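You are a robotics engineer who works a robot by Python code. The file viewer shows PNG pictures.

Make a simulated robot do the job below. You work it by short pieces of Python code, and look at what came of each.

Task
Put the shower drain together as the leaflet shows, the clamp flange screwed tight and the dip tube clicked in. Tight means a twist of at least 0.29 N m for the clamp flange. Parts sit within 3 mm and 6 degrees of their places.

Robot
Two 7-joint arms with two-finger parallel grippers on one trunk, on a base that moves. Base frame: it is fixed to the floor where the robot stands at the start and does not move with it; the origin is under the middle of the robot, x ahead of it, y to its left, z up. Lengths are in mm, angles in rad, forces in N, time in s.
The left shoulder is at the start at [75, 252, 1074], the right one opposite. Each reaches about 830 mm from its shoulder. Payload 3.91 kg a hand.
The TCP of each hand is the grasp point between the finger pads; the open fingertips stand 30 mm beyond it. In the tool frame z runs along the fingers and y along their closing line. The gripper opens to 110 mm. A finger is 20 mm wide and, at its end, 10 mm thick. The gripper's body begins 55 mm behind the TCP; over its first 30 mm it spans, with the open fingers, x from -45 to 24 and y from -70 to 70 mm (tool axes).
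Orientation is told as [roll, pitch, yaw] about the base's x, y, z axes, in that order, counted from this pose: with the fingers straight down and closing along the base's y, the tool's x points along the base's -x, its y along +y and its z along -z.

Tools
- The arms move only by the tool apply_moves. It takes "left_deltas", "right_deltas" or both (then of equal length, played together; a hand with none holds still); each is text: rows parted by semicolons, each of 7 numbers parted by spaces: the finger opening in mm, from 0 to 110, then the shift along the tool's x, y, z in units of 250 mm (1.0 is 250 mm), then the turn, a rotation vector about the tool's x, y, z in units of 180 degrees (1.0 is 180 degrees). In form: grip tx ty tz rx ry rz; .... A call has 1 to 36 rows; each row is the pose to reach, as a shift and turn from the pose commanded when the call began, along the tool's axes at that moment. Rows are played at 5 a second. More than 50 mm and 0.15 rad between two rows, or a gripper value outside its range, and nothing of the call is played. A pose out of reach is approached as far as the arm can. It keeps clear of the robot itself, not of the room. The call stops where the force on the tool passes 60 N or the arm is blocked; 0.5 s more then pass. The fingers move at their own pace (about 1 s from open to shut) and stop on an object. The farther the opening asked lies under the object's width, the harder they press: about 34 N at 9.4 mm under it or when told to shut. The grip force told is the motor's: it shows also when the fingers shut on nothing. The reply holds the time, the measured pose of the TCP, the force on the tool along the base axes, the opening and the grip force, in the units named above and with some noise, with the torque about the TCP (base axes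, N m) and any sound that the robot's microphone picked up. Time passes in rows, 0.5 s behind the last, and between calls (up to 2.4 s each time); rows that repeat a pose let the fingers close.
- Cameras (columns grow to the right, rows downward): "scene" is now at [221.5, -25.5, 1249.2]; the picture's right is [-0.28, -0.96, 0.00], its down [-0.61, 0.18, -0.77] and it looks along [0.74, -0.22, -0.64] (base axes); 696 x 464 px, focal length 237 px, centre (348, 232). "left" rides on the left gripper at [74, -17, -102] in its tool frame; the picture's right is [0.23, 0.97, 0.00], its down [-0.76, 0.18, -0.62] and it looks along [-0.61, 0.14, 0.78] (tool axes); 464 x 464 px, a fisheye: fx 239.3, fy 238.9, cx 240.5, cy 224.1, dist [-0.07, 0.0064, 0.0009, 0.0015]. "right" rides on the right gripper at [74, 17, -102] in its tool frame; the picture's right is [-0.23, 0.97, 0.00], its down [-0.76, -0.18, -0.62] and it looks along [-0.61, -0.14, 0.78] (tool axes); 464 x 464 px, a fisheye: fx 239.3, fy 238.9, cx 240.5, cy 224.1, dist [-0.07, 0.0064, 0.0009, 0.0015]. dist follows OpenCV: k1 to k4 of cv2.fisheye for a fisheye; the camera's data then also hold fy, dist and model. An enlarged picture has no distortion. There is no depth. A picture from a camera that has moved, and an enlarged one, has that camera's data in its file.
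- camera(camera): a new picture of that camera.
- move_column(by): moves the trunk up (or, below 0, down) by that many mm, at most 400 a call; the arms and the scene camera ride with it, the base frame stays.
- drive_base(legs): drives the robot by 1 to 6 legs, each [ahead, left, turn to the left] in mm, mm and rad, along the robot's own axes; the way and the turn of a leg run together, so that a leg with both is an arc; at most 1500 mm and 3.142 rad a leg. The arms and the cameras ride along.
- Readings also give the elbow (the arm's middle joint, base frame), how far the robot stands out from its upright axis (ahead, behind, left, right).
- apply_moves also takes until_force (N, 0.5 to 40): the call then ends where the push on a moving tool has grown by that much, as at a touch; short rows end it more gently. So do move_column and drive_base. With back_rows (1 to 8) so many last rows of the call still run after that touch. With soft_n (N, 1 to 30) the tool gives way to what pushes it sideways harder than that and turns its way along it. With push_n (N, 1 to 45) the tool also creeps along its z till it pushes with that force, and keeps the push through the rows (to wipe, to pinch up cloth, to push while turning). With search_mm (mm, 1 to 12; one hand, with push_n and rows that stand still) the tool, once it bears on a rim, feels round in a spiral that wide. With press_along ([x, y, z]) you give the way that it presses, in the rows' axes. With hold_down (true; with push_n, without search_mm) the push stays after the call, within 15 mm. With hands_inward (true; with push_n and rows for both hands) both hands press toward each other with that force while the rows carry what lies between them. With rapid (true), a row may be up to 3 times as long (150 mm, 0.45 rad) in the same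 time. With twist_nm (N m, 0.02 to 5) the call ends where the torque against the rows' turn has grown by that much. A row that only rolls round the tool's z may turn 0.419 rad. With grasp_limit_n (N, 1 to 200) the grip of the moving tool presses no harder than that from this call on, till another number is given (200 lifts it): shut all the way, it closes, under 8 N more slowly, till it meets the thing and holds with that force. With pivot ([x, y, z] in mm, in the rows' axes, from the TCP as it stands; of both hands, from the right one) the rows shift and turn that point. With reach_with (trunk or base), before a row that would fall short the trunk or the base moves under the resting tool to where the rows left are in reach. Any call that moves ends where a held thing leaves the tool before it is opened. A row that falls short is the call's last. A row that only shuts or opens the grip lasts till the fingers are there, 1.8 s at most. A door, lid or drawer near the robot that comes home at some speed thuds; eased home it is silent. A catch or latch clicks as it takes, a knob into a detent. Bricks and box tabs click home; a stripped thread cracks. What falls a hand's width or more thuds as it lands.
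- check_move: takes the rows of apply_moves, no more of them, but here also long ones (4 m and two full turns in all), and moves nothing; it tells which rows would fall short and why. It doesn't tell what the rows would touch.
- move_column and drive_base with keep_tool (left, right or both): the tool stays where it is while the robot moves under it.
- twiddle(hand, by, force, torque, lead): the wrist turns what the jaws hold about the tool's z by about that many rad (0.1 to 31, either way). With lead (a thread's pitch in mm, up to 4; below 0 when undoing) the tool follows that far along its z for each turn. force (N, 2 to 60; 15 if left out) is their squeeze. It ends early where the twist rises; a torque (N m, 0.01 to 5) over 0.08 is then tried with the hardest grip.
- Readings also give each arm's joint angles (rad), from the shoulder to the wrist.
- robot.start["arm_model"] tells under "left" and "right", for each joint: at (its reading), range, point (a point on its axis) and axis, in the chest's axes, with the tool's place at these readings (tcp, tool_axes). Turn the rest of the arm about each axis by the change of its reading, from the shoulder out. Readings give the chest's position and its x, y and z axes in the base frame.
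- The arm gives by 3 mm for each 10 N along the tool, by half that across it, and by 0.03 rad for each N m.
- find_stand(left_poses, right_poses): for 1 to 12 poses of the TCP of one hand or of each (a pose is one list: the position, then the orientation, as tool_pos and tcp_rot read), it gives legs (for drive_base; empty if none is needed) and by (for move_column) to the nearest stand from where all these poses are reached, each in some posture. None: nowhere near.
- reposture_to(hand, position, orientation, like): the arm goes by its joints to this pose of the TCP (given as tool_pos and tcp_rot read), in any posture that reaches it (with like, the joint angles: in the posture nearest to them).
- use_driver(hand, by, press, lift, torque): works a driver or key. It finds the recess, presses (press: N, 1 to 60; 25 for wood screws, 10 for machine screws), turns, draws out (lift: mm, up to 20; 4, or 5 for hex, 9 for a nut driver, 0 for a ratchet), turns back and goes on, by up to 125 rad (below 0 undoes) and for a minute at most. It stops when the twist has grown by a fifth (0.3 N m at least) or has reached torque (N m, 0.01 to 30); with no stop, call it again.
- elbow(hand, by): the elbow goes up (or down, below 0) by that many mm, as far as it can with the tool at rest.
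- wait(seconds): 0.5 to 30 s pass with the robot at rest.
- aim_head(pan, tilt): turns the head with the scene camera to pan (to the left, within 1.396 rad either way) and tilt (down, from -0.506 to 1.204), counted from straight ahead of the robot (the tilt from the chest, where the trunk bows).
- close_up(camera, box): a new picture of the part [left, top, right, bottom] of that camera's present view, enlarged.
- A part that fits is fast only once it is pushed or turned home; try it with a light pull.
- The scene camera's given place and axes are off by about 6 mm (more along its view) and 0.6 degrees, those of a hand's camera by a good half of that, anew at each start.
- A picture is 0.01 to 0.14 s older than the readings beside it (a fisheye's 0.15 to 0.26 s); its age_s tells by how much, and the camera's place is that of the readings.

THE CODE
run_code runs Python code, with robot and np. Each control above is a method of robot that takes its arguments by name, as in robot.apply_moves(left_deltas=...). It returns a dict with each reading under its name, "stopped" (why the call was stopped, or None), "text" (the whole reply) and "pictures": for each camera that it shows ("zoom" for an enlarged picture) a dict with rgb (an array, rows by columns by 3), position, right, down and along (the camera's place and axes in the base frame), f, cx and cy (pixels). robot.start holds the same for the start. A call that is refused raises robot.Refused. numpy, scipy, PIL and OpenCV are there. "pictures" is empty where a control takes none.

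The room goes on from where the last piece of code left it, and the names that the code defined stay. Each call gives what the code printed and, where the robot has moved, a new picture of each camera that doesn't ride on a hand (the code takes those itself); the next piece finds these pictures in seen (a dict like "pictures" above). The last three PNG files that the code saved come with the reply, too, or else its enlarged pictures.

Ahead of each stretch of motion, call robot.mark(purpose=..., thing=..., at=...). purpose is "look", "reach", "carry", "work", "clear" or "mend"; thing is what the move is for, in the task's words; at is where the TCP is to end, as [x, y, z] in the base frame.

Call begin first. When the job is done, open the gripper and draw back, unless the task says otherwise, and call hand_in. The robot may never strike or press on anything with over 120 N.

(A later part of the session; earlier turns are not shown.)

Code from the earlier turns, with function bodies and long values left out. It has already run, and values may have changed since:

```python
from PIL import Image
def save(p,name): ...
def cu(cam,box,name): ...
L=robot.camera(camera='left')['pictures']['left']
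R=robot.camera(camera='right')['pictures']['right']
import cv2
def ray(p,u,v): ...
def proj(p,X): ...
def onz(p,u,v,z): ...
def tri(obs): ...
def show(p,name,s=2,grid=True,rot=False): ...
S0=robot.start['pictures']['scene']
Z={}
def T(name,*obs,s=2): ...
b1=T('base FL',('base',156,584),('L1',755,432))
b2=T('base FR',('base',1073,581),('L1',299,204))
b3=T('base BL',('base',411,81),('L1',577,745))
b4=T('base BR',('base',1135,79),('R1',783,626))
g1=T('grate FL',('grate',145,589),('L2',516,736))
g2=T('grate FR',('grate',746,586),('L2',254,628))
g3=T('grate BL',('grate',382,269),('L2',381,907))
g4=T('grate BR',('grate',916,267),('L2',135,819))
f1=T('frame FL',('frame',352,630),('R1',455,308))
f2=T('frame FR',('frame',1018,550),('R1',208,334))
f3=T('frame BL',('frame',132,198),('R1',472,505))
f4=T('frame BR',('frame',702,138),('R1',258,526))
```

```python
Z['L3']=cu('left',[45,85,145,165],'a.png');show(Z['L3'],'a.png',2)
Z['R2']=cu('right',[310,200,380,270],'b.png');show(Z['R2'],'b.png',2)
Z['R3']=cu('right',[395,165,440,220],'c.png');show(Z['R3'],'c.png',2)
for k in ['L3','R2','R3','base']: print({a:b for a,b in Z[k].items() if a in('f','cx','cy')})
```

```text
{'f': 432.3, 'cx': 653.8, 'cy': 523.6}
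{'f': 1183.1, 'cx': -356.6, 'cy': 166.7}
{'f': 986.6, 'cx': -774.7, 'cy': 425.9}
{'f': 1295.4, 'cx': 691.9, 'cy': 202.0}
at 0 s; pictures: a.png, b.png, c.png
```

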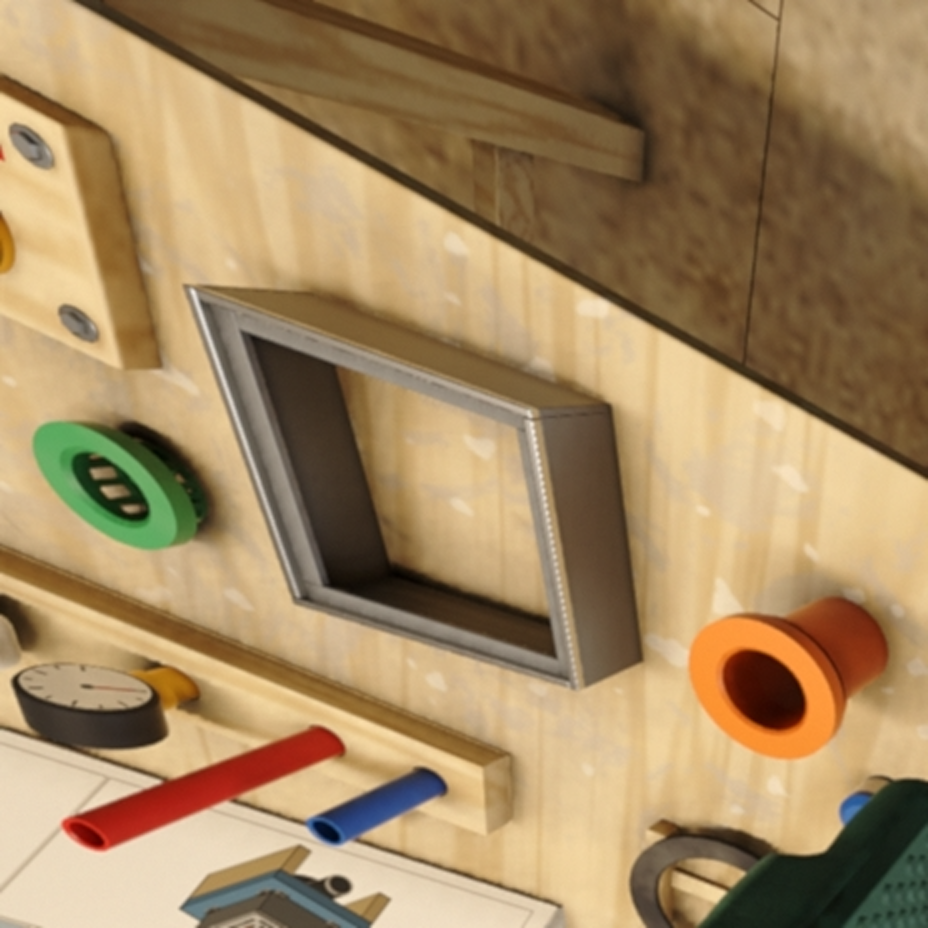

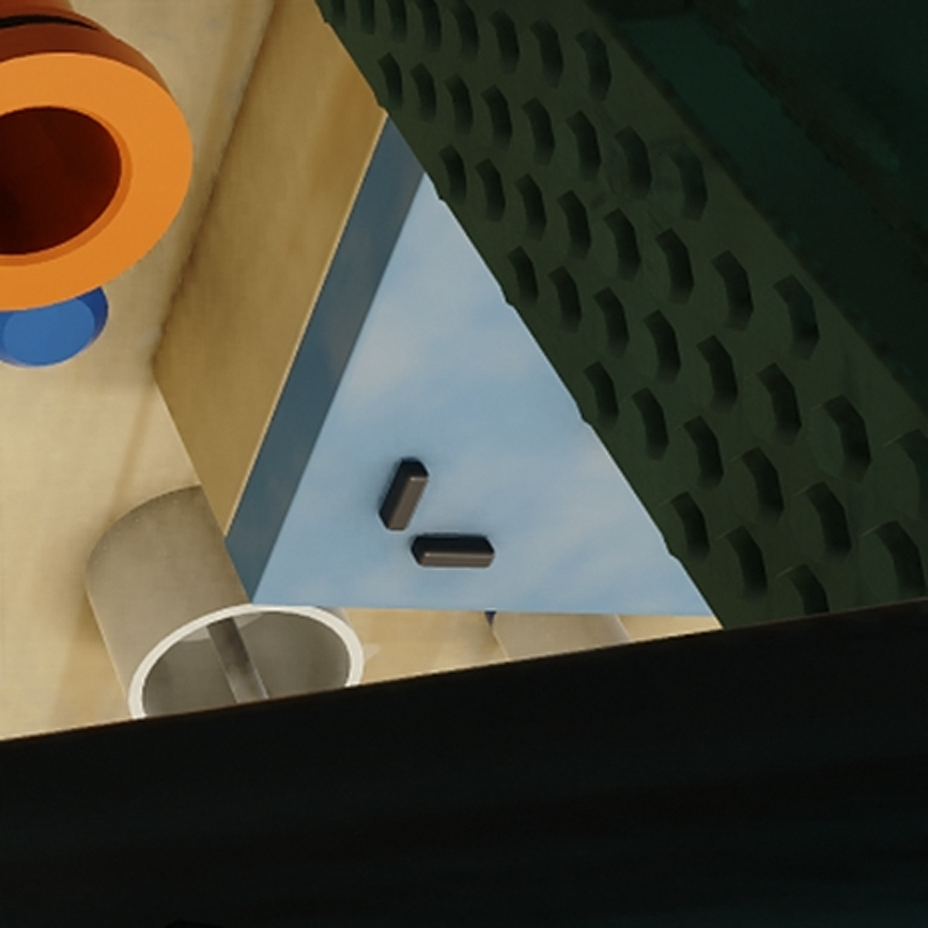

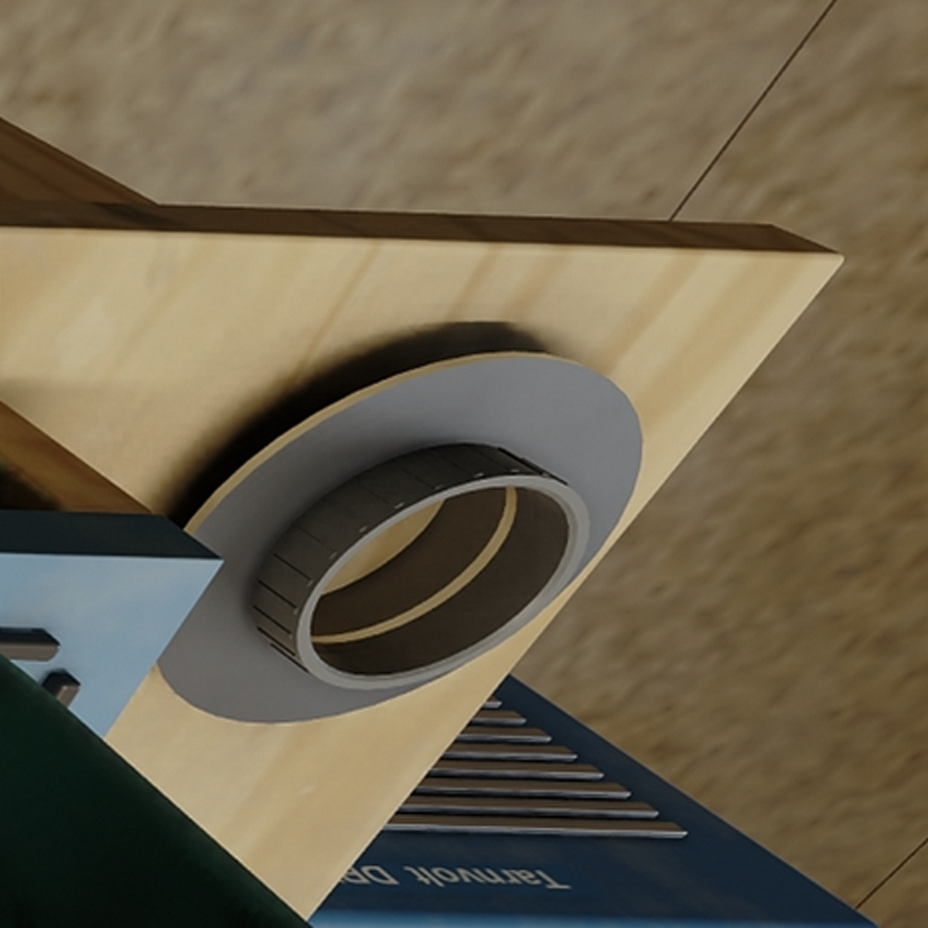

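```python
from scipy.spatial.transform import Rotation as Rot
from scipy.optimize import least_squares
for k in Z: Z[k]['cam']='left' if k[0]=='L' else 'right' if k[0]=='R' else 'scene'
CAL={c:np.zeros(6) for c in['scene','left','right']}
def corr(p,cal=None):
    c=(cal or CAL)[p['cam']]
    M=np.stack([p['right'],p['down'],p['along']],1)
    q=dict(p); q['position']=p['position']+M@c[:3]
    M2=M@Rot.from_rotvec(c[3:]).as_matrix()
    q['right'],q['down'],q['along']=M2.T
    return q
OBS={
'bFL':[('base',156,584),('L1',755,432),('L2',377,207),('R3',223,560)],
'bFR':[('base',1073,581),('L1',299,204)],
'bBL':[('base',411,81),('L1',577,745),('L2',121,651)],
'bBR':[('base',1135,79),('R2',252,603)],
'knob':[('cup',291,190),('L1',222,741)],
'gFL':[('grate',145,589),('L2',516,736)],
'gFR':[('grate',746,586),('L2',254,628)],
'gBL':[('grate',382,269),('L2',381,907)],
'gBR':[('grate',916,267),('L2',135,819)],
'fFL':[('frame',352,630),('R1',455,308),('L3',535,412)],
'fFR':[('frame',1018,550),('R1',208,334),('L3',185,285)],
'fBL':[('frame',132,198),('R1',472,505),('L3',577,690)],
'fBR':[('frame',702,138),('R1',258,526),('L3',293,602)],
't_fFL':[('frame',303,842),('R1',449,259),('L3',611,405)],
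't_fFR':[('frame',926,761),('R1',220,286)],
't_fBL':[('frame',99,402),('L3',642,662)],
't_s1':[('tube',1028,708),('R1',541,371)],
't_s2':[('tube',1135,533),('R1',493,431)],
't_s3':[('tube',338,628),('L1',235,286)],
't_s4':[('tube',408,774),('L1',222,195)],
'bolt1':[('frame',1236,478),('R1',88,387),('L3',76,323)],
'lugBR1':[('base',961,112),('L1',292,598),('R2',455,556)],
'lugBR2':[('base',1026,152),('R2',406,500)],
}
def bundle(OBS,extra=None,verbose=True):
    names=list(OBS)
    X0=np.array([tri([(corr(Z[k]),u/2-.25,v/2-.25) for k,u,v in OBS[n]])[0] for n in names])
    cams=['scene','left','right']
    def unpack(x):
        return {c:x[6*i:6*i+6]*np.array([1,1,1,.001,.001,.001]) for i,c in enumerate(cams)},dict(zip(names,x[18:].reshape(-1,3)))
    def res(x,det=False):
        cal,P=unpack(x); r=[];cc={}
        for n in names:
            for k,u,v in OBS[n]:
                if k not in cc: cc[k]=corr(Z[k],cal)
                e=(proj(cc[k],P[n])[0]-[u/2-.25,v/2-.25])
                r+=list(e/0.8)
                if det and np.abs(e).max()>1.5: print('  res',n,k,e)
        for c in cams:
            s=1 if c=='scene' else .55
            r+=list(cal[c]/(s*np.array([5,5,8,.0105,.0105,.0105])))
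        for pre in['bF bB','gF gB','fF fB','t_']:
            zs=[P[n][2] for n in names if n[:2] in pre.split()]
            r+=list((np.array(zs)-np.mean(zs))/0.4)
        if extra: r+=list(extra(cal,P))
        return np.array(r)
    x0=np.r_[np.concatenate([CAL[c]/np.array([1,1,1,.001,.001,.001]) for c in cams]),X0.ravel()]
    s=least_squares(res,x0,loss='soft_l1')
    cal,P=unpack(s.x)
    res(s.x,verbose)
    cov=np.linalg.inv(s.jac.T@s.jac); sd=np.sqrt(np.diag(cov))
    if verbose:
        print('cost',s.cost)
        for i,c in enumerate(cams): print(c,s.x[6*i:6*i+6],sd[6*i:6*i+6])
        for i,n in enumerate(names): print(n,P[n],sd[18+3*i:21+3*i])
    return cal,P
cal,P=bundle(OBS)
for a,b in [('bFL','bFR'),('bFL','bBL'),('bBL','bBR'),('bFR','bBR'),('gFL','gFR'),('gFL','gBL'),('fFL','fFR'),('fFL','fBL')]:
    d=P[b]-P[a];print(a,b,np.linalg.norm(d),np.degrees(np.arctan2(d[1],d[0])))
```

```text
cost 16.079538912149967
scene [ -8.5  -2.6  -5.2  -8.3 -15.4 -12. ] [2.7 3.3 4.3 3.4 4.8 3.5]
left [ 0.  -0.6 -2.7  4.  -0.1  1.9] [2.5 2.5 4.5 4.7 4.6 3.9]
right [-0.9 -0.1  6.8 -0.5 -6.3 -0.3] [2.9 2.2 4.6 4.1 5.8 3.8]
bFL [588.  102.7 943.1] [5.5 3.5 7.4]
bFR [546.6 -49.9 943.1] [4.9 2.6 7.4]
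bBL [739.9  61.8 943.3] [7.8 3.5 7.4]
bBR [698.6 -90.9 943.2] [7.  3.  7.4]
knob [767.6 -80.2 946.2] [8.3 3.2 7.5]
gFL [797.6 201.2 882.9] [9.1 5.3 8.5]
gFR [771.1 103.2 883. ] [8.6 4.  8.5]
gBL [894.9 174.5 883. ] [10.8  5.2  8.5]
gBR [868.9  76.7 883. ] [10.3  4.   8.5]
fFL [ 496.6 -223.   915.6] [4.5 3.9 7.8]
fFR [ 484.3 -332.6  915.7] [4.5 5.4 7.8]
fBL [ 604.7 -234.6  915.6] [5.9 4.2 7.8]
fBR [ 592.9 -344.   915.7] [5.8 5.7 7.8]
t_fFL [ 495.9 -223.4  865.8] [4.6 4.  8.5]
t_fFR [ 483.9 -333.   865.7] [4.6 5.5 8.5]
t_fBL [ 604.6 -234.6  865.7] [5.9 4.3 8.5]
t_s1 [ 565.5 -189.6  865.8] [5.4 3.7 8.5]
t_s2 [ 596.2 -219.4  865.8] [5.8 4.1 8.5]
t_s3 [608.7 -95.8 865.7] [5.9 3.  8.5]
t_s4 [576.5 -98.6 866. ] [5.5 2.9 8.5]
bolt1 [ 512.1 -408.5  886.4] [5.1 6.8 8.5]
lugBR1 [688.9 -51.6 947.9] [6.8 2.9 7.3]
lugBR2 [669.6 -62.6 948.5] [6.5 2.9 7.3]
bFL bFR 158.0816574979046 -105.16623720763633
bFL bBL 157.31761243735545 -15.05637948826024
bBL bBR 158.1621713599505 -105.12632046805966
bFR bBR 157.42764373468586 -15.085742853645172
gFL gFR 101.51119445555706 -105.11805169836214
gFL gBL 100.89476661140671 -15.323413618846585
fFL fFR 110.32611807940009 -96.41200887312071
fFL fBL 108.70900584224917 -6.16901302275632
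at 0 s; pictures: none, as the robot has not moved
```

```python
CAL=cal
from scipy.ndimage import map_coordinates, gaussian_filter
def circ(c,r,n=120,a0=0,a1=2*np.pi):
    t=np.linspace(a0,a1,n,endpoint=False)
    return np.stack([c[0]+r*np.cos(t),c[1]+r*np.sin(t),np.full(n,c[2])],1)
def fitc(obs,z0,fixz=False):
    # obs: list of (key,[(u,v)..]) in 2x px
    rays=[ray(corr(Z[k]),u/2-.25,v/2-.25) for k,pts in obs for u,v in pts]
    O=np.array([r[0] for r in rays]);D=np.array([r[1] for r in rays])
    def pts(z): return O+D*((z-O[:,2])/D[:,2])[:,None]
    p=pts(z0);c=p.mean(0);r=np.linalg.norm(p-c,axis=1).mean()
    def res(x):
        z=z0 if fixz else x[2]
        return np.r_[np.linalg.norm(pts(z)[:,:2]-x[:2],axis=1)-x[3],(x[2]-z0)*1e-3]
    s=least_squares(res,np.r_[c,r],loss='soft_l1',f_scale=.3)
    return s.x,np.abs(s.fun).mean()
def edges(k,c,r,w=4,n=90,sig=0.8):
    p=corr(Z[k]);uv=proj(p,circ(c,r,n));uv2=proj(p,circ(c,r,n,0.01,2*np.pi+.01))
    t=uv2-uv;t/=np.linalg.norm(t,axis=1)[:,None];nn=np.stack([t[:,1],-t[:,0]],1)
    im=gaussian_filter(p['rgb'].astype(float),(sig,sig,0));H,W=im.shape[:2]
    ss=np.arange(-w,w+.01,.1);out=[]
    for a,b in zip(uv,nn):
        q=a+ss[:,None]*b
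        if q.min()<1 or q[:,0].max()>W-2 or q[:,1].max()>H-2: continue
        pr=np.stack([map_coordinates(im[:,:,i],[q[:,1],q[:,0]],order=1) for i in range(3)],1)
        g=np.linalg.norm(gaussian_filter(np.gradient(pr,axis=0),(5,0)),axis=1)*10
        i=g.argmax()
        if 2<i<len(ss)-3 and g[i]>6: out.append(tuple((q[i]+.25)*2))
    return out
def refine(keys,x,w=4,fixz=False):
    for ww in (w,2):
        x,e=fitc([(k,edges(k,x[:3],x[3],ww)) for k in keys],x[2],fixz)
    return x,e
def over(k,name,curves,s=2):
    p=corr(Z[k]);im=cv2.resize(p['rgb'],None,fx=s,fy=s,interpolation=cv2.INTER_CUBIC)
    for c in curves:
        for u,v in proj(p,c):
            if abs(u)<5000 and abs(v)<5000: cv2.circle(im,(int(round((u+.5)*s-.5)),int(round((v+.5)*s-.5))),1,(255,0,255),-1)
    Image.fromarray(im).save(name)
C={}
man={
'rim':([('base',[(515,320),(886,280),(735,185),(600,218),(850,220)]),('L1',[(357,500),(558,525),(440,425),(470,603)])],945),
'tube':([('tube',[(449,305),(889,312),(668,169),(668,450)]),('R1',[(624,462),(759,442),(700,399),(680,505)]),('L3',[(690,665),(842,705),(745,615),(790,758)])],945),
'ringO':([('cup',[(738,455),(1236,458),(985,313),(995,592)]),('R1',[(468,638),(632,630),(545,690)])],880),
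'collar':([('flange',[(355,445),(835,315),(700,224),(505,532)]),('L2',[(537,380),(741,370),(640,287),(635,465)]),('R3',[(297,630),(589,520),(505,475),(380,689)])],905),
'disc':([('flange',[(227,590),(1040,360),(800,206),(465,742)]),('L2',[(462,345),(805,330),(620,492)]),('R3',[(643,440),(270,722)])],888),
'strainer':([('frame',[(966,235),(1238,270),(1065,166),(1140,321)]),('R1',[(149,492),(110,527),(66,480)]),('L3',[(33,450),(155,549),(62,421)])],890),
'cuprim':([('cup',[(164,388),(454,372),(320,301),(220,320),(410,320)]),('L1',[(189,668),(322,690),(245,627),(270,731)])],915),
}
for n,(o,z) in man.items():
    x,e=fitc(o,z); x2,e2=refine([k for k,_ in o],x,2.5)
    C[n]=x2; print(n,x,round(e,2),x2,round(e2,2))
cv=[circ(x[:3],x[3]) for x in C.values()]
over('flange','a.png',cv);over('cup','b.png',cv);over('L1','c.png',cv)
```

```text
rim [642.6   6.  945.8  35.5] 0.26 [642.1   5.8 946.4  35.5] 0.13
tube [ 571.5 -133.9  950.1   28.6] 0.5 [ 571.8 -134.1  950.1   28.6] 0.12
ringO [ 736.8 -209.2  886.3   49.1] 0.23 [ 738.4 -209.7  884.9   49.2] 0.19
collar [643.  192.8 898.6  29.3] 0.11 [643.1 192.8 898.4  29.2] 0.1
disc [642.3 192.5 883.   50.4] 0.11 [642.7 192.6 882.9  50.4] 0.19
strainer [ 571.5 -424.6  890.3   23.5] 0.72 [ 571.7 -425.4  890.4   23.1] 0.18
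cuprim [766.3 -79.7 906.   28. ] 0.18 [766.5 -80.  906.2  27.6] 0.16
at 0 s; pictures: a.png, b.png, c.png
```

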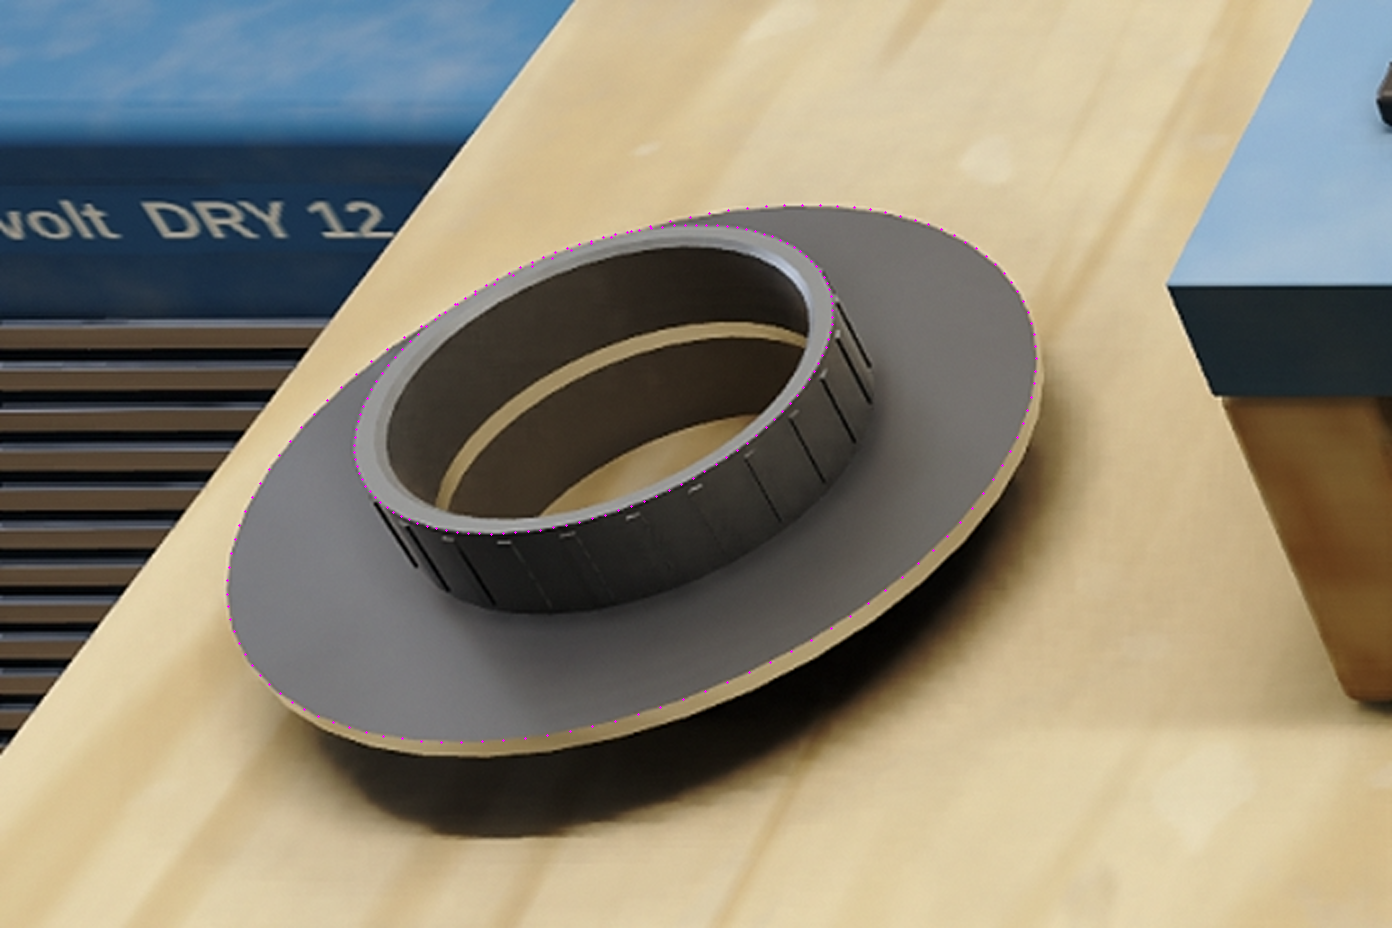

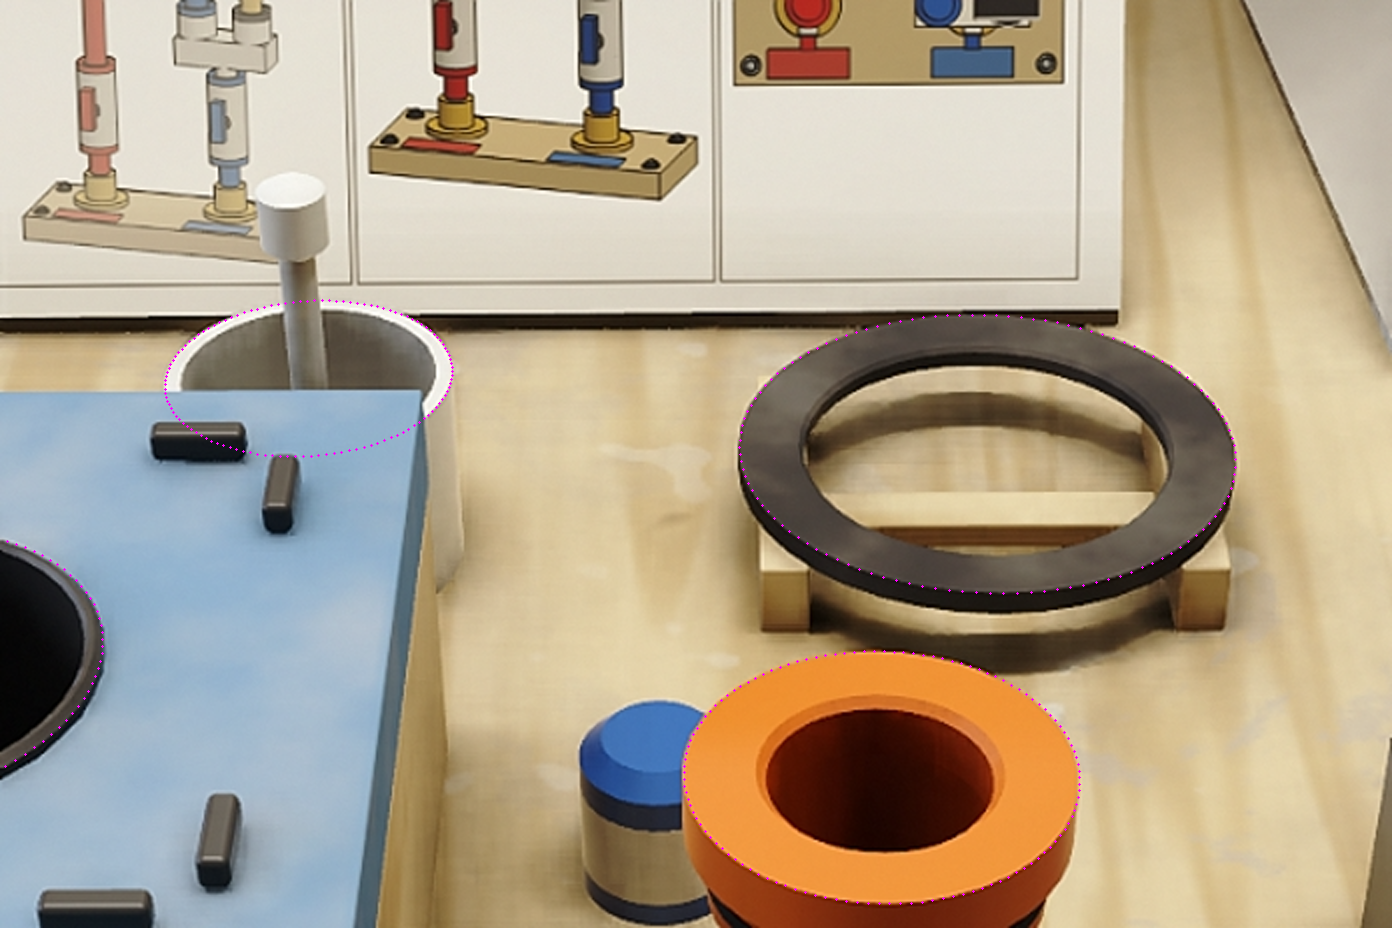

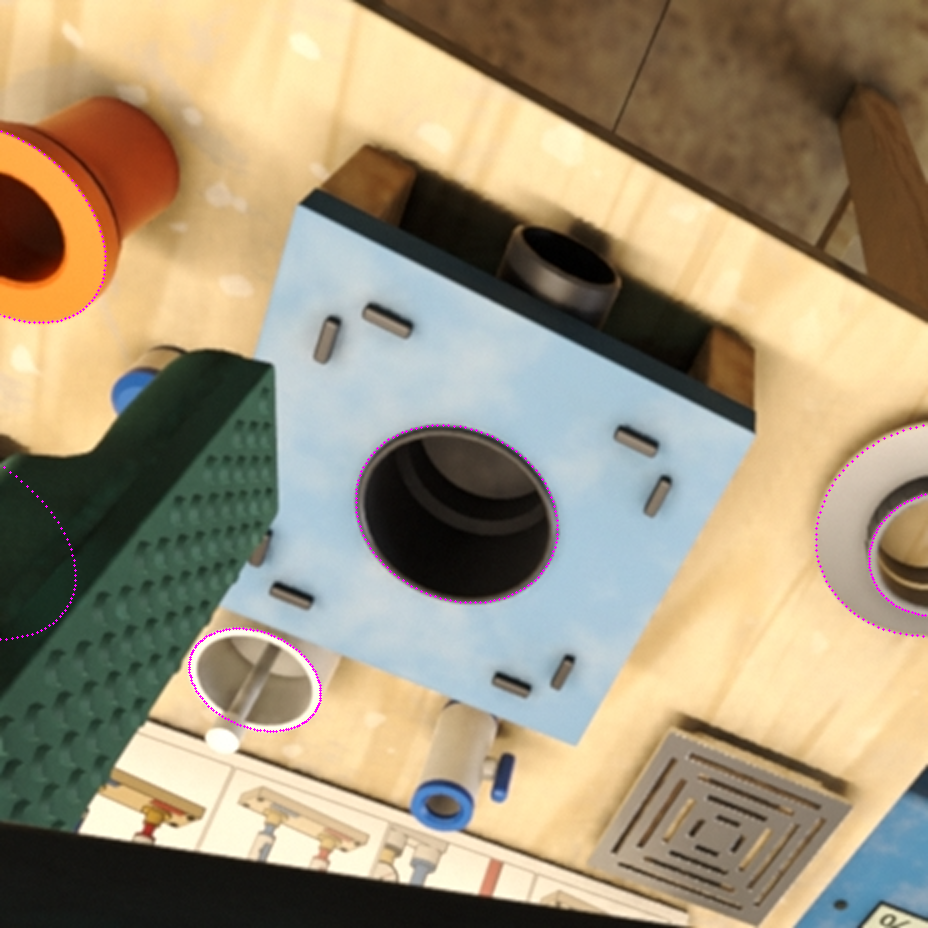

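```python
S0=dict(S0);S0['cam']='scene';Z['S0']=S0
TH=np.radians(-15.1);B=np.array([642.6,5.9,0])
U=np.array([np.cos(TH),np.sin(TH),0]);V=np.array([-np.sin(TH),np.cos(TH),0])
def tf(X): X=np.array(X)[:3]-B; return np.array([X@U,X@V,X[2]])
def oz(k,u,v,z,s=2): return onz(corr(Z[k]),(u+.5)/s-.5,(v+.5)/s-.5,z)
for n,x in C.items(): print(n,tf(x),x[3])
for n in ['gFL','gBR','fFL','fBR','knob']: print(n,tf(P[n]))
print('table edge',tf(oz('S0',151,291,866,1)),tf(oz('S0',669,290,866,1)))
print('leaflet foot',tf(oz('cup',1118,325,866)),tf(oz('grate',930,280,866)),tf(oz('S0',396,200,866,1)))
print('robot',tf([0,0,0]))
# leaflet top: same v as foot
for k,u,v,vv in [('S0',377,91,tf(oz('cup',1118,325,866))[1])]:
    o,d=ray(corr(Z[k]),u,v);t=(vv-tf(o)[1])/(d@V);print('leaflet top',tf(o+t*d))
print('valve top',tf(tri([(corr(Z['grate']),1264/2,180/2),(corr(Z['L1']),441/2,805/2)])[0]))
print('red pipe top',tf(tri([(corr(Z['S0']),445.5,171),(corr(Z['L3']),86/2,834/2)])[0]))
print('blue pipe top',tf(tri([(corr(Z['R1']),305/2,692/2),(corr(Z['L3']),325/2,830/2)])[0]))
print('stand',tf(oz('cup',762,631,866)),tf(oz('cup',810,631,866)),tf(oz('cup',1177,629,866)),tf(oz('cup',1225,629,866)))
print(refine(['cup'],np.r_[C['ringO'][:3],36.5],4,True))
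print(refine(['base'],np.r_[C['rim'][:2],945,33],3,True))
y=float(TH)
LP=[[643,193,915,0,0,y],[643,6,985,0,0,y],[643,6,1060,0,0,y],[833,139,905,0,0,y],[833,139,1030,0,0,y]]
RP=[[767,-80,960,0,0,y],[767,-80,1070,0,0,y],[738,-210,905,0,0,y+1.57],[643,6,975,0,0,y+1.57],[643,6,975,0,0,y],[572,-134,970,0,0,y],[572,-425,910,0,0,y],[545,-283,930,0,0,y],[643,6,1090,0,0,y]]
print(robot.find_stand(left_poses=LP,right_poses=RP))
```

```text
rim [ -0.4  -0.2 946.4] 35.48900118374643
tube [ -31.9 -153.6  950.1] 28.611899358476357
ringO [ 148.7 -183.2  884.9] 49.243127731897154
collar [-48.2 180.6 898.4] 29.21877800784224
disc [-48.6 180.3 882.9] 50.43134206587296
strainer [  43.9 -434.9  890.4] 23.116433391922556
cuprim [142.  -50.6 906.2] 27.635264663024255
gFL [ 98.8 228.9 882.9]
gBR [200.1 127.3 883. ]
fFL [ -81.3 -259.   915.6]
fBR [  43.2 -350.7  915.7]
knob [143.1 -50.6 946.2]
table edge [-117.4  254.2  866. ] [-120.2 -763.9  866. ]
leaflet foot [ 224.1 -217.8  866. ] [222.7 134.9 866. ] [ 209.4 -279.1  866. ]
robot [-618.9 -173.1    0. ]
leaflet top [ 376.8 -217.8 1125.4]
valve top [149.2  41.7 931.4]
red pipe top [ 132.9 -370.1  997.2]
blue pipe top [ 132.  -325.8  948.6]
stand [ 112.9 -138.2  866. ] [ 112.8 -147.5  866. ] [ 113.1 -219.   866. ] [ 113.  -228.3  866. ]
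(array([ 737.3, -209.1,  884.9,   36. ]), np.float64(0.16134952082963394))
(array([642. ,   5.8, 945. ,  33.7]), np.float64(0.26422684025250576))
{'stopped': None, 'text': 'legs: [[300.0, 150.0, 0.0], [0.0, 0.0, -0.262]]\nby: 0.0', 'legs': [[300.0, 150.0, 0.0], [0.0, 0.0, -0.262]], 'by': 0.0, 'pictures': {}}
at 0 s; pictures: scene
```

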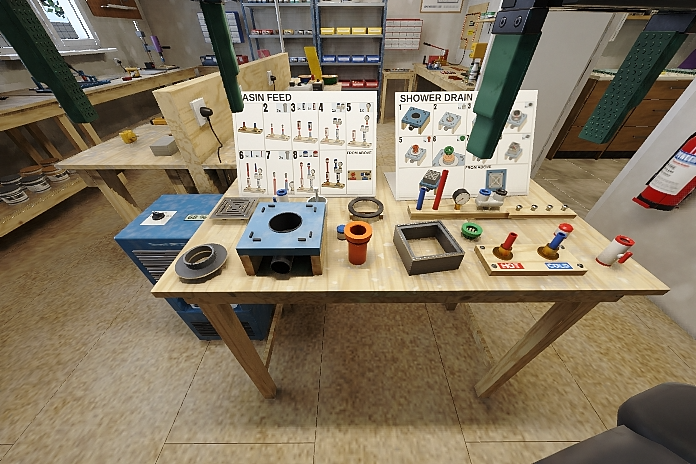

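```python
AM=robot.start['arm_model']
R0=np.diag([-1.,1,-1])
def Rtool(rpy): return Rot.from_euler('xyz',rpy).as_matrix()@R0
def fk(h,q,full=False):
    m=AM[h];R=np.eye(3);t=np.zeros(3);ax=[];pt=[]
    for i in range(7):
        a=np.array(m['axis'][i]);a/=np.linalg.norm(a);p=np.array(m['point'][i])
        ax.append(R@a);pt.append(R@p+t)
        Ri=cv2.Rodrigues(a*(q[i]-m['at'][i]))[0]
        t=R@(p-Ri@p)+t;R=R@Ri
    X=R@np.array(m['tcp'])+t;RR=R@np.array(m['tool_axes']).T
    return (X,RR,np.array(ax),np.array(pt)) if full else (X,RR)
st=robot.start
CH0=np.array(st['chest position'])-np.r_[st['robot x, y, heading'][:2],0];CA0=np.array(st['chest axes']).T
X,RR=fk('left',st['left_joint angles']);print(CH0+CA0@X,CA0@RR)
def ik(h,pos,R,q0,ch,ca,it=60):
    rg=np.array(AM[h]['range']);q=np.array(q0,float)
    p=ca.T@(np.array(pos)-ch);Rd=ca.T@R;mid=rg.mean(1);hw=(rg[:,1]-rg[:,0])/2
    for i in range(it):
        X,RR,ax,pt=fk(h,q,True)
        e=np.r_[(p-X)/300,cv2.Rodrigues(Rd@RR.T)[0].ravel()]
        J=np.r_[np.cross(ax,X-pt).T/300,ax.T]
        Jp=J.T@np.linalg.inv(J@J.T+1e-3*np.eye(6))
        dq=Jp@e+(np.eye(7)-Jp@J)@(-((q-mid)/hw)**5*.3)*(i<it-8)
        dq*=min(1,.25/np.abs(dq).max())
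        q=np.clip(q+dq,rg[:,0],rg[:,1])
    return q,np.linalg.norm(e[:3])*300,np.linalg.norm(e[3:]),ch+ca@pt[3]
def W(u,v,z): return B+U*u+V*v+[0,0,z]
tasks=[('left','flange',W(-48,180,915),0),('left','cent',W(0,0,985),0),('left','cent',W(0,0,985),-1.5),('left','cent',W(0,0,985),.7),('left','grate',W(149,178,905),0),('left','grate',W(149,178,905),-1.57),
('right','cup',W(143,-51,960),0),('right','cupup',W(143,-51,1060),0),('right','ring',W(149,-183,905),1.57),('right','ring',W(149,-183,905),0),('right','cent',W(0,0,975),1.57),('right','cent',W(0,0,975),0),('right','cent',W(0,0,1090),0),('right','tube',W(-32,-154,970),0),('right','str',W(44,-435,910),0),('right','frame',W(-19,-305,930),0)]
for su,sv in [(-420,-90),(-390,-90),(-370,-60)]:
    Rz=Rot.from_euler('z',TH).as_matrix();ch=W(su,sv,0)+Rz@CH0;ca=Rz@CA0
    print('stand',su,sv,W(su,sv,0))
    for h,n,p,yw in tasks:
        q,e,er,el=ik(h,p,Rtool([0,0,TH+yw]),AM[h]['at'],ch,ca)
        print(' ',h,n,yw,np.round(q,2).tolist(),round(e,1),round(er,2),tf(el))
```

```text
[ 486.9   81.  1226.4] [[-1. -0. -0.]
 [-0.  1.  0.]
 [ 0.  0. -1.]]
stand -420 -90 [213.7  28.4   0. ]
  left flange 0 [2.15, 1.16, -1.49, 2.36, -1.48, 1.64, -1.94] 0.0 0.0 [-186.1  455.1 1081.9]
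  left cent 0 [2.39, 0.53, -1.56, 2.01, -1.29, 1.61, -1.66] 0.0 0.0 [ -54.8  303.2 1156.1]
  left cent -1.5 [2.21, 0.51, -1.35, 2.01, -1.39, 1.78, -3.0] 0.0 0.11 [ -43.1  298.2 1108.1]
  left cent 0.7 [2.4, 0.53, -1.57, 2.01, -1.29, 1.6, -0.96] 0.0 0.0 [ -55.3  303.3 1157.8]
  left grate 0 [2.2, 0.78, -1.62, 1.57, -1.52, 1.57, -2.35] 0.0 0.0 [ -89.1  374.4 1092.4]
  left grate -1.57 [2.15, 0.78, -1.55, 1.57, -1.55, 1.61, -3.0] 0.3 0.92 [ -88.7  374.5 1082.2]
  right cup 0 [-0.77, 2.57, 1.42, 1.42, -1.3, 1.49, -1.87] 221.4 0.46 [ -59.7 -498.4 1145. ]
  right cupup 0 [-0.6, 2.57, 1.45, 1.32, -1.14, 1.59, -1.94] 228.3 0.48 [ -75.9 -498.3 1192.9]
  right ring 1.57 [-0.92, 2.57, 1.48, 1.48, -1.46, 1.53, -3.0] 90.4 0.81 [ -52.4 -498.2 1103.2]
  right ring 0 [-0.83, 2.57, 1.35, 1.49, -1.38, 1.44, -2.07] 91.6 0.2 [ -55.8 -498.7 1126. ]
  right cent 1.57 [-0.71, 2.57, 1.51, 1.8, -1.28, 1.46, -3.0] 205.4 0.51 [ -64.9 -498.1 1163.9]
  right cent 0 [-0.66, 2.57, 1.46, 1.8, -1.24, 1.41, -1.45] 202.9 0.51 [ -69.2 -498.2 1176.5]
  right cent 0 [-0.41, 2.57, 1.49, 1.66, -0.97, 1.49, -1.6] 204.1 0.51 [-102.8 -498.1 1241.4]
  right tube 0 [-0.58, 2.57, 1.39, 2.09, -1.21, 1.39, -1.57] 38.6 0.13 [ -78.  -498.5 1197.3]
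  right str 0 [-0.29, 2.11, 0.73, 1.98, -1.31, 1.27, -2.39] 0.0 0.0 [-190.9 -616.9 1183.4]
  right frame 0 [-0.37, 2.3, 0.98, 2.24, -1.28, 1.26, -1.91] 0.0 0.0 [-144.5 -573.7 1205.5]
stand -390 -90 [242.6  20.6   0. ]
  left flange 0 [2.13, 1.21, -1.46, 2.46, -1.47, 1.64, -1.88] 0.0 0.0 [-170.1  462.4 1079.5]
  left cent 0 [2.4, 0.54, -1.54, 2.11, -1.28, 1.6, -1.57] 0.0 0.0 [ -27.   307.  1157.4]
  left cent -1.5 [2.25, 0.52, -1.38, 2.11, -1.34, 1.73, -3.0] 0.0 0.03 [ -17.   303.2 1120.2]
  left cent 0.7 [2.4, 0.54, -1.54, 2.11, -1.27, 1.59, -0.87] 0.0 0.0 [ -27.5  307.1 1158.8]
  left grate 0 [2.19, 0.85, -1.61, 1.71, -1.52, 1.58, -2.28] 0.0 0.0 [ -74.   391.4 1090.9]
  left grate -1.57 [2.14, 0.85, -1.54, 1.71, -1.55, 1.62, -3.0] 0.3 0.85 [ -73.5  391.4 1080.7]
  right cup 0 [-0.75, 2.57, 1.43, 1.52, -1.3, 1.48, -1.8] 201.5 0.44 [ -30.8 -498.3 1149.5]
  right cupup 0 [-0.57, 2.57, 1.45, 1.42, -1.12, 1.58, -1.87] 207.2 0.46 [ -48.9 -498.3 1199.5]
  right ring 1.57 [-0.91, 2.57, 1.47, 1.6, -1.46, 1.52, -3.0] 66.6 0.69 [ -22.8 -498.2 1107. ]
  right ring 0 [-0.8, 2.57, 1.33, 1.61, -1.37, 1.41, -1.99] 69.5 0.16 [ -27.3 -498.8 1133.3]
  right cent 1.57 [-0.68, 2.57, 1.51, 1.88, -1.26, 1.43, -2.92] 196.9 0.51 [ -37.4 -498.1 1171.4]
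  right cent 0 [-0.64, 2.57, 1.47, 1.88, -1.23, 1.38, -1.38] 194.7 0.51 [ -41.9 -498.2 1183.4]
  right cent 0 [-0.38, 2.57, 1.5, 1.73, -0.94, 1.46, -1.55] 193.6 0.5 [ -79.6 -498.1 1250.9]
  right tube 0 [-0.55, 2.57, 1.4, 2.18, -1.2, 1.37, -1.48] 35.3 0.13 [ -51.2 -498.5 1204.2]
  right str 0 [-0.19, 2.06, 0.65, 2.09, -1.33, 1.27, -2.34] 0.0 0.0 [-182.  -627.  1185.5]
  right frame 0 [-0.33, 2.27, 0.96, 2.35, -1.29, 1.25, -1.84] 0.0 0.0 [-125.4 -580.5 1209.6]
stand -370 -60 [269.7  44.4   0. ]
  left flange 0 [2.17, 1.12, -1.49, 2.51, -1.46, 1.62, -1.73] 5.5 0.02 [-124.7  478.5 1085.5]
  left cent 0 [2.4, 0.45, -1.53, 2.12, -1.27, 1.58, -1.47] 0.0 0.0 [   3.9  308.5 1163.2]
  left cent -1.5 [2.29, 0.44, -1.41, 2.12, -1.32, 1.69, -2.93] 0.0 0.0 [  12.6  305.4 1132.2]
  left cent 0.7 [2.41, 0.45, -1.53, 2.12, -1.26, 1.58, -0.77] 0.0 0.0 [   3.6  308.6 1164.4]
  left grate 0 [2.2, 0.82, -1.62, 1.8, -1.51, 1.57, -2.17] 0.0 0.0 [ -48.4  415.2 1092.9]
  left grate -1.57 [2.14, 0.82, -1.54, 1.8, -1.55, 1.62, -3.0] 0.3 0.73 [ -47.8  415.2 1080.7]
  right cup 0 [-0.74, 2.57, 1.42, 1.6, -1.3, 1.48, -1.79] 158.2 0.36 [ -12.  -468.4 1154. ]
  right cupup 0 [-0.55, 2.57, 1.45, 1.5, -1.11, 1.58, -1.87] 164.5 0.38 [ -31.6 -468.3 1205.2]
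  right ring 1.57 [-0.88, 2.57, 1.45, 1.72, -1.46, 1.5, -3.0] 20.0 0.58 [  -3.7 -468.3 1114. ]
  right ring 0 [-0.74, 2.57, 1.26, 1.72, -1.35, 1.36, -1.99] 29.0 0.07 [ -11.2 -469.3 1149.1]
  right cent 1.57 [-0.66, 2.57, 1.52, 1.97, -1.25, 1.43, -2.9] 161.2 0.45 [ -19.2 -468.1 1176.5]
  right cent 0 [-0.62, 2.57, 1.47, 1.97, -1.21, 1.37, -1.36] 159.2 0.45 [ -24.3 -468.2 1189.3]
  right cent 0 [-0.34, 2.57, 1.5, 1.81, -0.91, 1.45, -1.54] 157.4 0.44 [ -65.4 -468.1 1258.4]
  right tube 0 [-0.48, 2.57, 1.34, 2.29, -1.17, 1.32, -1.49] 10.1 0.04 [ -40.9 -468.7 1222. ]
  right str 0 [-0.03, 1.97, 0.48, 2.13, -1.35, 1.29, -2.41] 0.0 0.0 [-195.5 -612.5 1180. ]
  right frame 0 [-0.21, 2.17, 0.84, 2.43, -1.3, 1.25, -1.9] 0.0 0.0 [-140.1 -574.2 1210.1]
at 0 s; pictures: none, as the robot has not moved
```

```python
R['cam']='right';L['cam']='left';Z['Rf']=R;Z['Lf']=L
print('feet',oz('Rf',253,32,50,1),oz('Rf',320,24,50,1),oz('Rf',253,32,300,1))
print('table legs',tf(oz('S0',272,398,0,1)),tf(oz('S0',482,397,0,1)),'dehum',tf(oz('S0',268,340,0,1)),'chair',oz('S0',620,410,450,1),oz('S0',540,460,450,1),tf(oz('S0',620,410,450,1)),tf(oz('S0',540,460,450,1)),tf(oz('S0',540,460,800,1)))
QR=[2.3,0.7,-1.6,2.0,-1.3,1.6,-1.7]
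su,sv=-405,-90
ch=W(su,sv,0)+Rz@CH0
for h,n,p,yw in tasks+[('left','cup',W(143,-51,960),0),('left','cupup',W(143,-51,1060),0),('right','pre',W(120,-190,1040),0)]:
    q,e,er,el=ik(h,p,Rtool([0,0,TH+yw]),QR,ch,ca)
    print(' ',h,n,yw,np.round(q,2).tolist(),round(e,1),round(er,2),tf(el))
print(W(su,sv,0))
```

```text
feet [ 102.4 -102.4   50. ] [ 84.5 257.6  50. ] [ 141.8 -123.2  300. ]
table legs [-65.5 208.6   0. ] [ -66.2 -734.2    0. ] dehum [196.9 292.9   0. ] chair [ 200.1 -794.8  450. ] [ 178.3 -493.5  450. ] [-218.6 -888.3  450. ] [-318.1 -603.1  450. ] [-354.  -397.9  800. ]
  left flange 0 [2.14, 1.18, -1.48, 2.41, -1.48, 1.64, -1.91] 0.0 0.0 [-178.1  458.9 1080.6]
  left cent 0 [2.4, 0.53, -1.55, 2.06, -1.29, 1.6, -1.61] 0.0 0.0 [ -41.   305.4 1156.7]
  left cent -1.5 [2.23, 0.52, -1.36, 2.06, -1.37, 1.76, -3.0] 0.0 0.07 [ -30.   300.9 1113.4]
  left cent 0.7 [2.4, 0.53, -1.55, 2.06, -1.28, 1.6, -0.91] 0.0 0.0 [ -41.5  305.5 1158.2]
  left grate 0 [2.2, 0.81, -1.62, 1.64, -1.52, 1.58, -2.32] 0.0 0.0 [ -81.5  383.2 1091.7]
  left grate -1.57 [2.15, 0.81, -1.55, 1.64, -1.55, 1.61, -3.0] 0.3 0.88 [ -81.1  383.3 1081.7]
  right cup 0 [2.32, 0.03, -1.64, 1.2, -1.36, 1.59, -1.97] 0.0 0.0 [  -4.2 -322.1 1139.2]
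  right cupup 0 [2.49, -0.02, -1.6, 1.05, -1.23, 1.72, -2.05] 0.0 0.0 [ -21.4 -306.1 1193.8]
  right ring 1.57 [2.16, 0.4, -1.56, 1.52, -1.54, 1.6, -3.0] 0.2 0.6 [ -13.8 -445.1 1086.1]
  right ring 0 [2.23, 0.4, -1.66, 1.52, -1.47, 1.53, -2.03] 0.0 0.0 [ -14.8 -444.4 1105.3]
  right cent 1.57 [2.28, -0.02, -1.46, 1.62, -1.41, 1.67, -3.0] 0.0 0.05 [  -3.9 -306.7 1130.5]
  right cent 0 [2.4, -0.01, -1.58, 1.62, -1.3, 1.55, -1.51] 0.0 0.0 [ -11.4 -308.5 1164.5]
  right cent 0 [2.59, -0.03, -1.47, 1.45, -1.11, 1.7, -1.6] 0.0 0.0 [ -36.9 -301.8 1227. ]
  right tube 0 [2.38, 0.46, -1.55, 2.13, -1.3, 1.56, -1.47] 0.0 0.0 [ -30.2 -462.6 1154.3]
  right str 0 [2.12, 1.2, -1.49, 2.04, -1.53, 1.64, -2.31] 0.0 0.0 [-183.9 -641.8 1076.6]
  right frame 0 [2.25, 0.96, -1.55, 2.3, -1.43, 1.62, -1.8] 0.0 0.0 [-117.3 -597.  1102. ]
  left cup 0 [2.33, 0.26, -1.64, 1.42, -1.37, 1.58, -1.99] 0.0 0.0 [  -8.5  217.8 1139.7]
  left cupup 0 [2.49, 0.21, -1.6, 1.28, -1.23, 1.72, -2.05] 0.0 0.0 [ -22.3  203.7 1194.4]
  right pre 0 [2.47, 0.43, -1.59, 1.54, -1.26, 1.7, -2.01] 0.0 0.0 [ -34.7 -452.6 1181. ]
[228.1  24.5   0. ]
at 0 s; pictures: none, as the robot has not moved
```

```python
tgt=W(-405,-90,0);x,y_,h0=st['robot x, y, heading'];th=TH-h0
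d=Rot.from_euler('z',-h0).as_matrix()[:2,:2]@(tgt[:2]-[x,y_])
M=np.array([[np.sin(th),-(1-np.cos(th))],[1-np.cos(th),np.sin(th)]])/th
a=np.linalg.solve(M,d);print(a,th)
robot.mark(purpose='reach',thing='shower drain parts',at=[720,-25,1225])
r=robot.drive_base(legs=[[float(a[0]),float(a[1]),float(th)]]);print(r['text'])
robot.mark(purpose='look',thing='shower drain parts',at=list(map(float,r['left_tool_pos'])))
r=robot.aim_head(pan=0.0,tilt=0.85);print(r['text'])
last=r
```

```text
[221.3  55. ] -0.26654471705114374
time: 2.3
left_tool_pos: [718.2, -21.2, 1226.4]
left_tcp_rot: [0.0, 0.0, -0.26]
left_force: [0.2, -0.3, 0.0]
left_moment: [-0.01, 0.0, -0.02]
left_finger_gap: 110.2
left_grip_force: 0.0
left_joint angles: [2.758, 0.26, -1.475, 1.194, -1.051, 2.011, -2.058]
left_elbow: [633.6, 239.0, 1271.0]
right_tool_pos: [524.0, -285.0, 1209.0]
right_tcp_rot: [0.0, -0.001, -0.259]
right_force: [-0.4, 0.4, 0.5]
right_moment: [-0.01, 0.0, -0.02]
right_finger_gap: 110.2
right_grip_force: 0.1
right_joint angles: [0.332, 2.489, 0.864, 1.824, -0.586, 1.677, -2.307]
right_elbow: [261.5, -437.1, 1343.3]
trunk travel left (down, up): [-337.0, 177.0]
robot x, y, heading: [223.6, 27.0, -0.259]
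stands out: [538.0, 309.0, 380.0, 516.0]
chest position: [282.0, 10.2, 1085.1]
chest axes: [[0.8237, -0.2197, -0.5228], [0.2577, 0.9662, 0.0], [0.5051, -0.1347, 0.8525]]
head pan, tilt: [-0.288, 0.693]
time: 3.5
left_tool_pos: [720.0, -23.2, 1225.5]
left_tcp_rot: [0.0, 0.0, -0.26]
left_force: [-0.4, 0.4, -0.5]
left_moment: [0.0, 0.0, -0.03]
left_finger_gap: 110.2
left_grip_force: 0.1
left_joint angles: [2.758, 0.26, -1.475, 1.194, -1.051, 2.011, -2.058]
left_elbow: [633.6, 239.0, 1271.0]
right_tool_pos: [524.8, -284.4, 1208.2]
right_tcp_rot: [0.0, -0.001, -0.259]
right_force: [0.0, 0.5, -1.2]
right_moment: [0.01, -0.02, 0.01]
right_finger_gap: 110.2
right_grip_force: 0.0
right_joint angles: [0.332, 2.489, 0.864, 1.824, -0.586, 1.677, -2.307]
right_elbow: [261.5, -437.1, 1343.3]
trunk travel left (down, up): [-337.0, 177.0]
robot x, y, heading: [223.7, 27.0, -0.259]
stands out: [539.0, 309.0, 380.0, 516.0]
chest position: [281.1, 10.6, 1083.9]
chest axes: [[0.8235, -0.2197, -0.5231], [0.2578, 0.9662, 0.0], [0.5054, -0.1348, 0.8523]]
head pan, tilt: [0.0, 0.852]
at 4 s; pictures: scene
```

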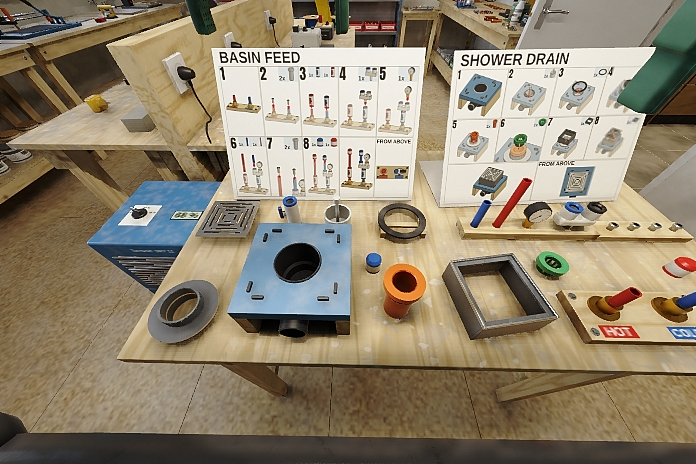

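```python
def CU(k,cam,box,name=None):
    r=robot.close_up(camera=cam,box=[int(round(b)) for b in box]);p=r['pictures']['zoom'];p['cam']=cam;Z[k]=p
    p['r']={a:b for a,b in r.items() if a!='pictures'}
    if name: show(p,name)
    return p
CU('leaf','scene',[530,60,640,165],'a.png')
CU('base2','scene',[190,195,380,345],'b.png')
CU('frame2','scene',[430,240,590,345],'c.png')
for k in['leaf','base2','frame2']: print(Z[k]['position'],Z[k]['along'].tolist(),Z[k]['r'].keys())
for i in range(3):
    r=robot.camera(camera='left');print(r['pictures']['left']['position'],r['pictures']['left']['along'].tolist(),r.get('left_tool_pos'),r.get('time'))
```

```text
[ 435.5  -30.3 1235.5] [0.6365, -0.1701, -0.7523] dict_keys(['stopped', 'text', '4.42 times; it has an f, cx and cy of its own'])
[ 435.5  -30.3 1235.5] [0.6365, -0.1701, -0.7523] dict_keys(['stopped', 'text', '3.09 times; it has an f, cx and cy of its own'])
[ 435.5  -30.3 1235.5] [0.6365, -0.1701, -0.7523] dict_keys(['stopped', 'text', '4.35 times; it has an f, cx and cy of its own'])
[ 644.3  -19.8 1326.7] [0.6243, -0.0215, -0.7809] None None
[ 644.3  -19.8 1326.7] [0.6243, -0.0215, -0.7809] None None
[ 644.3  -19.8 1326.7] [0.6243, -0.0215, -0.7809] None None
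at 4 s; pictures: a.png, b.png, c.png
```

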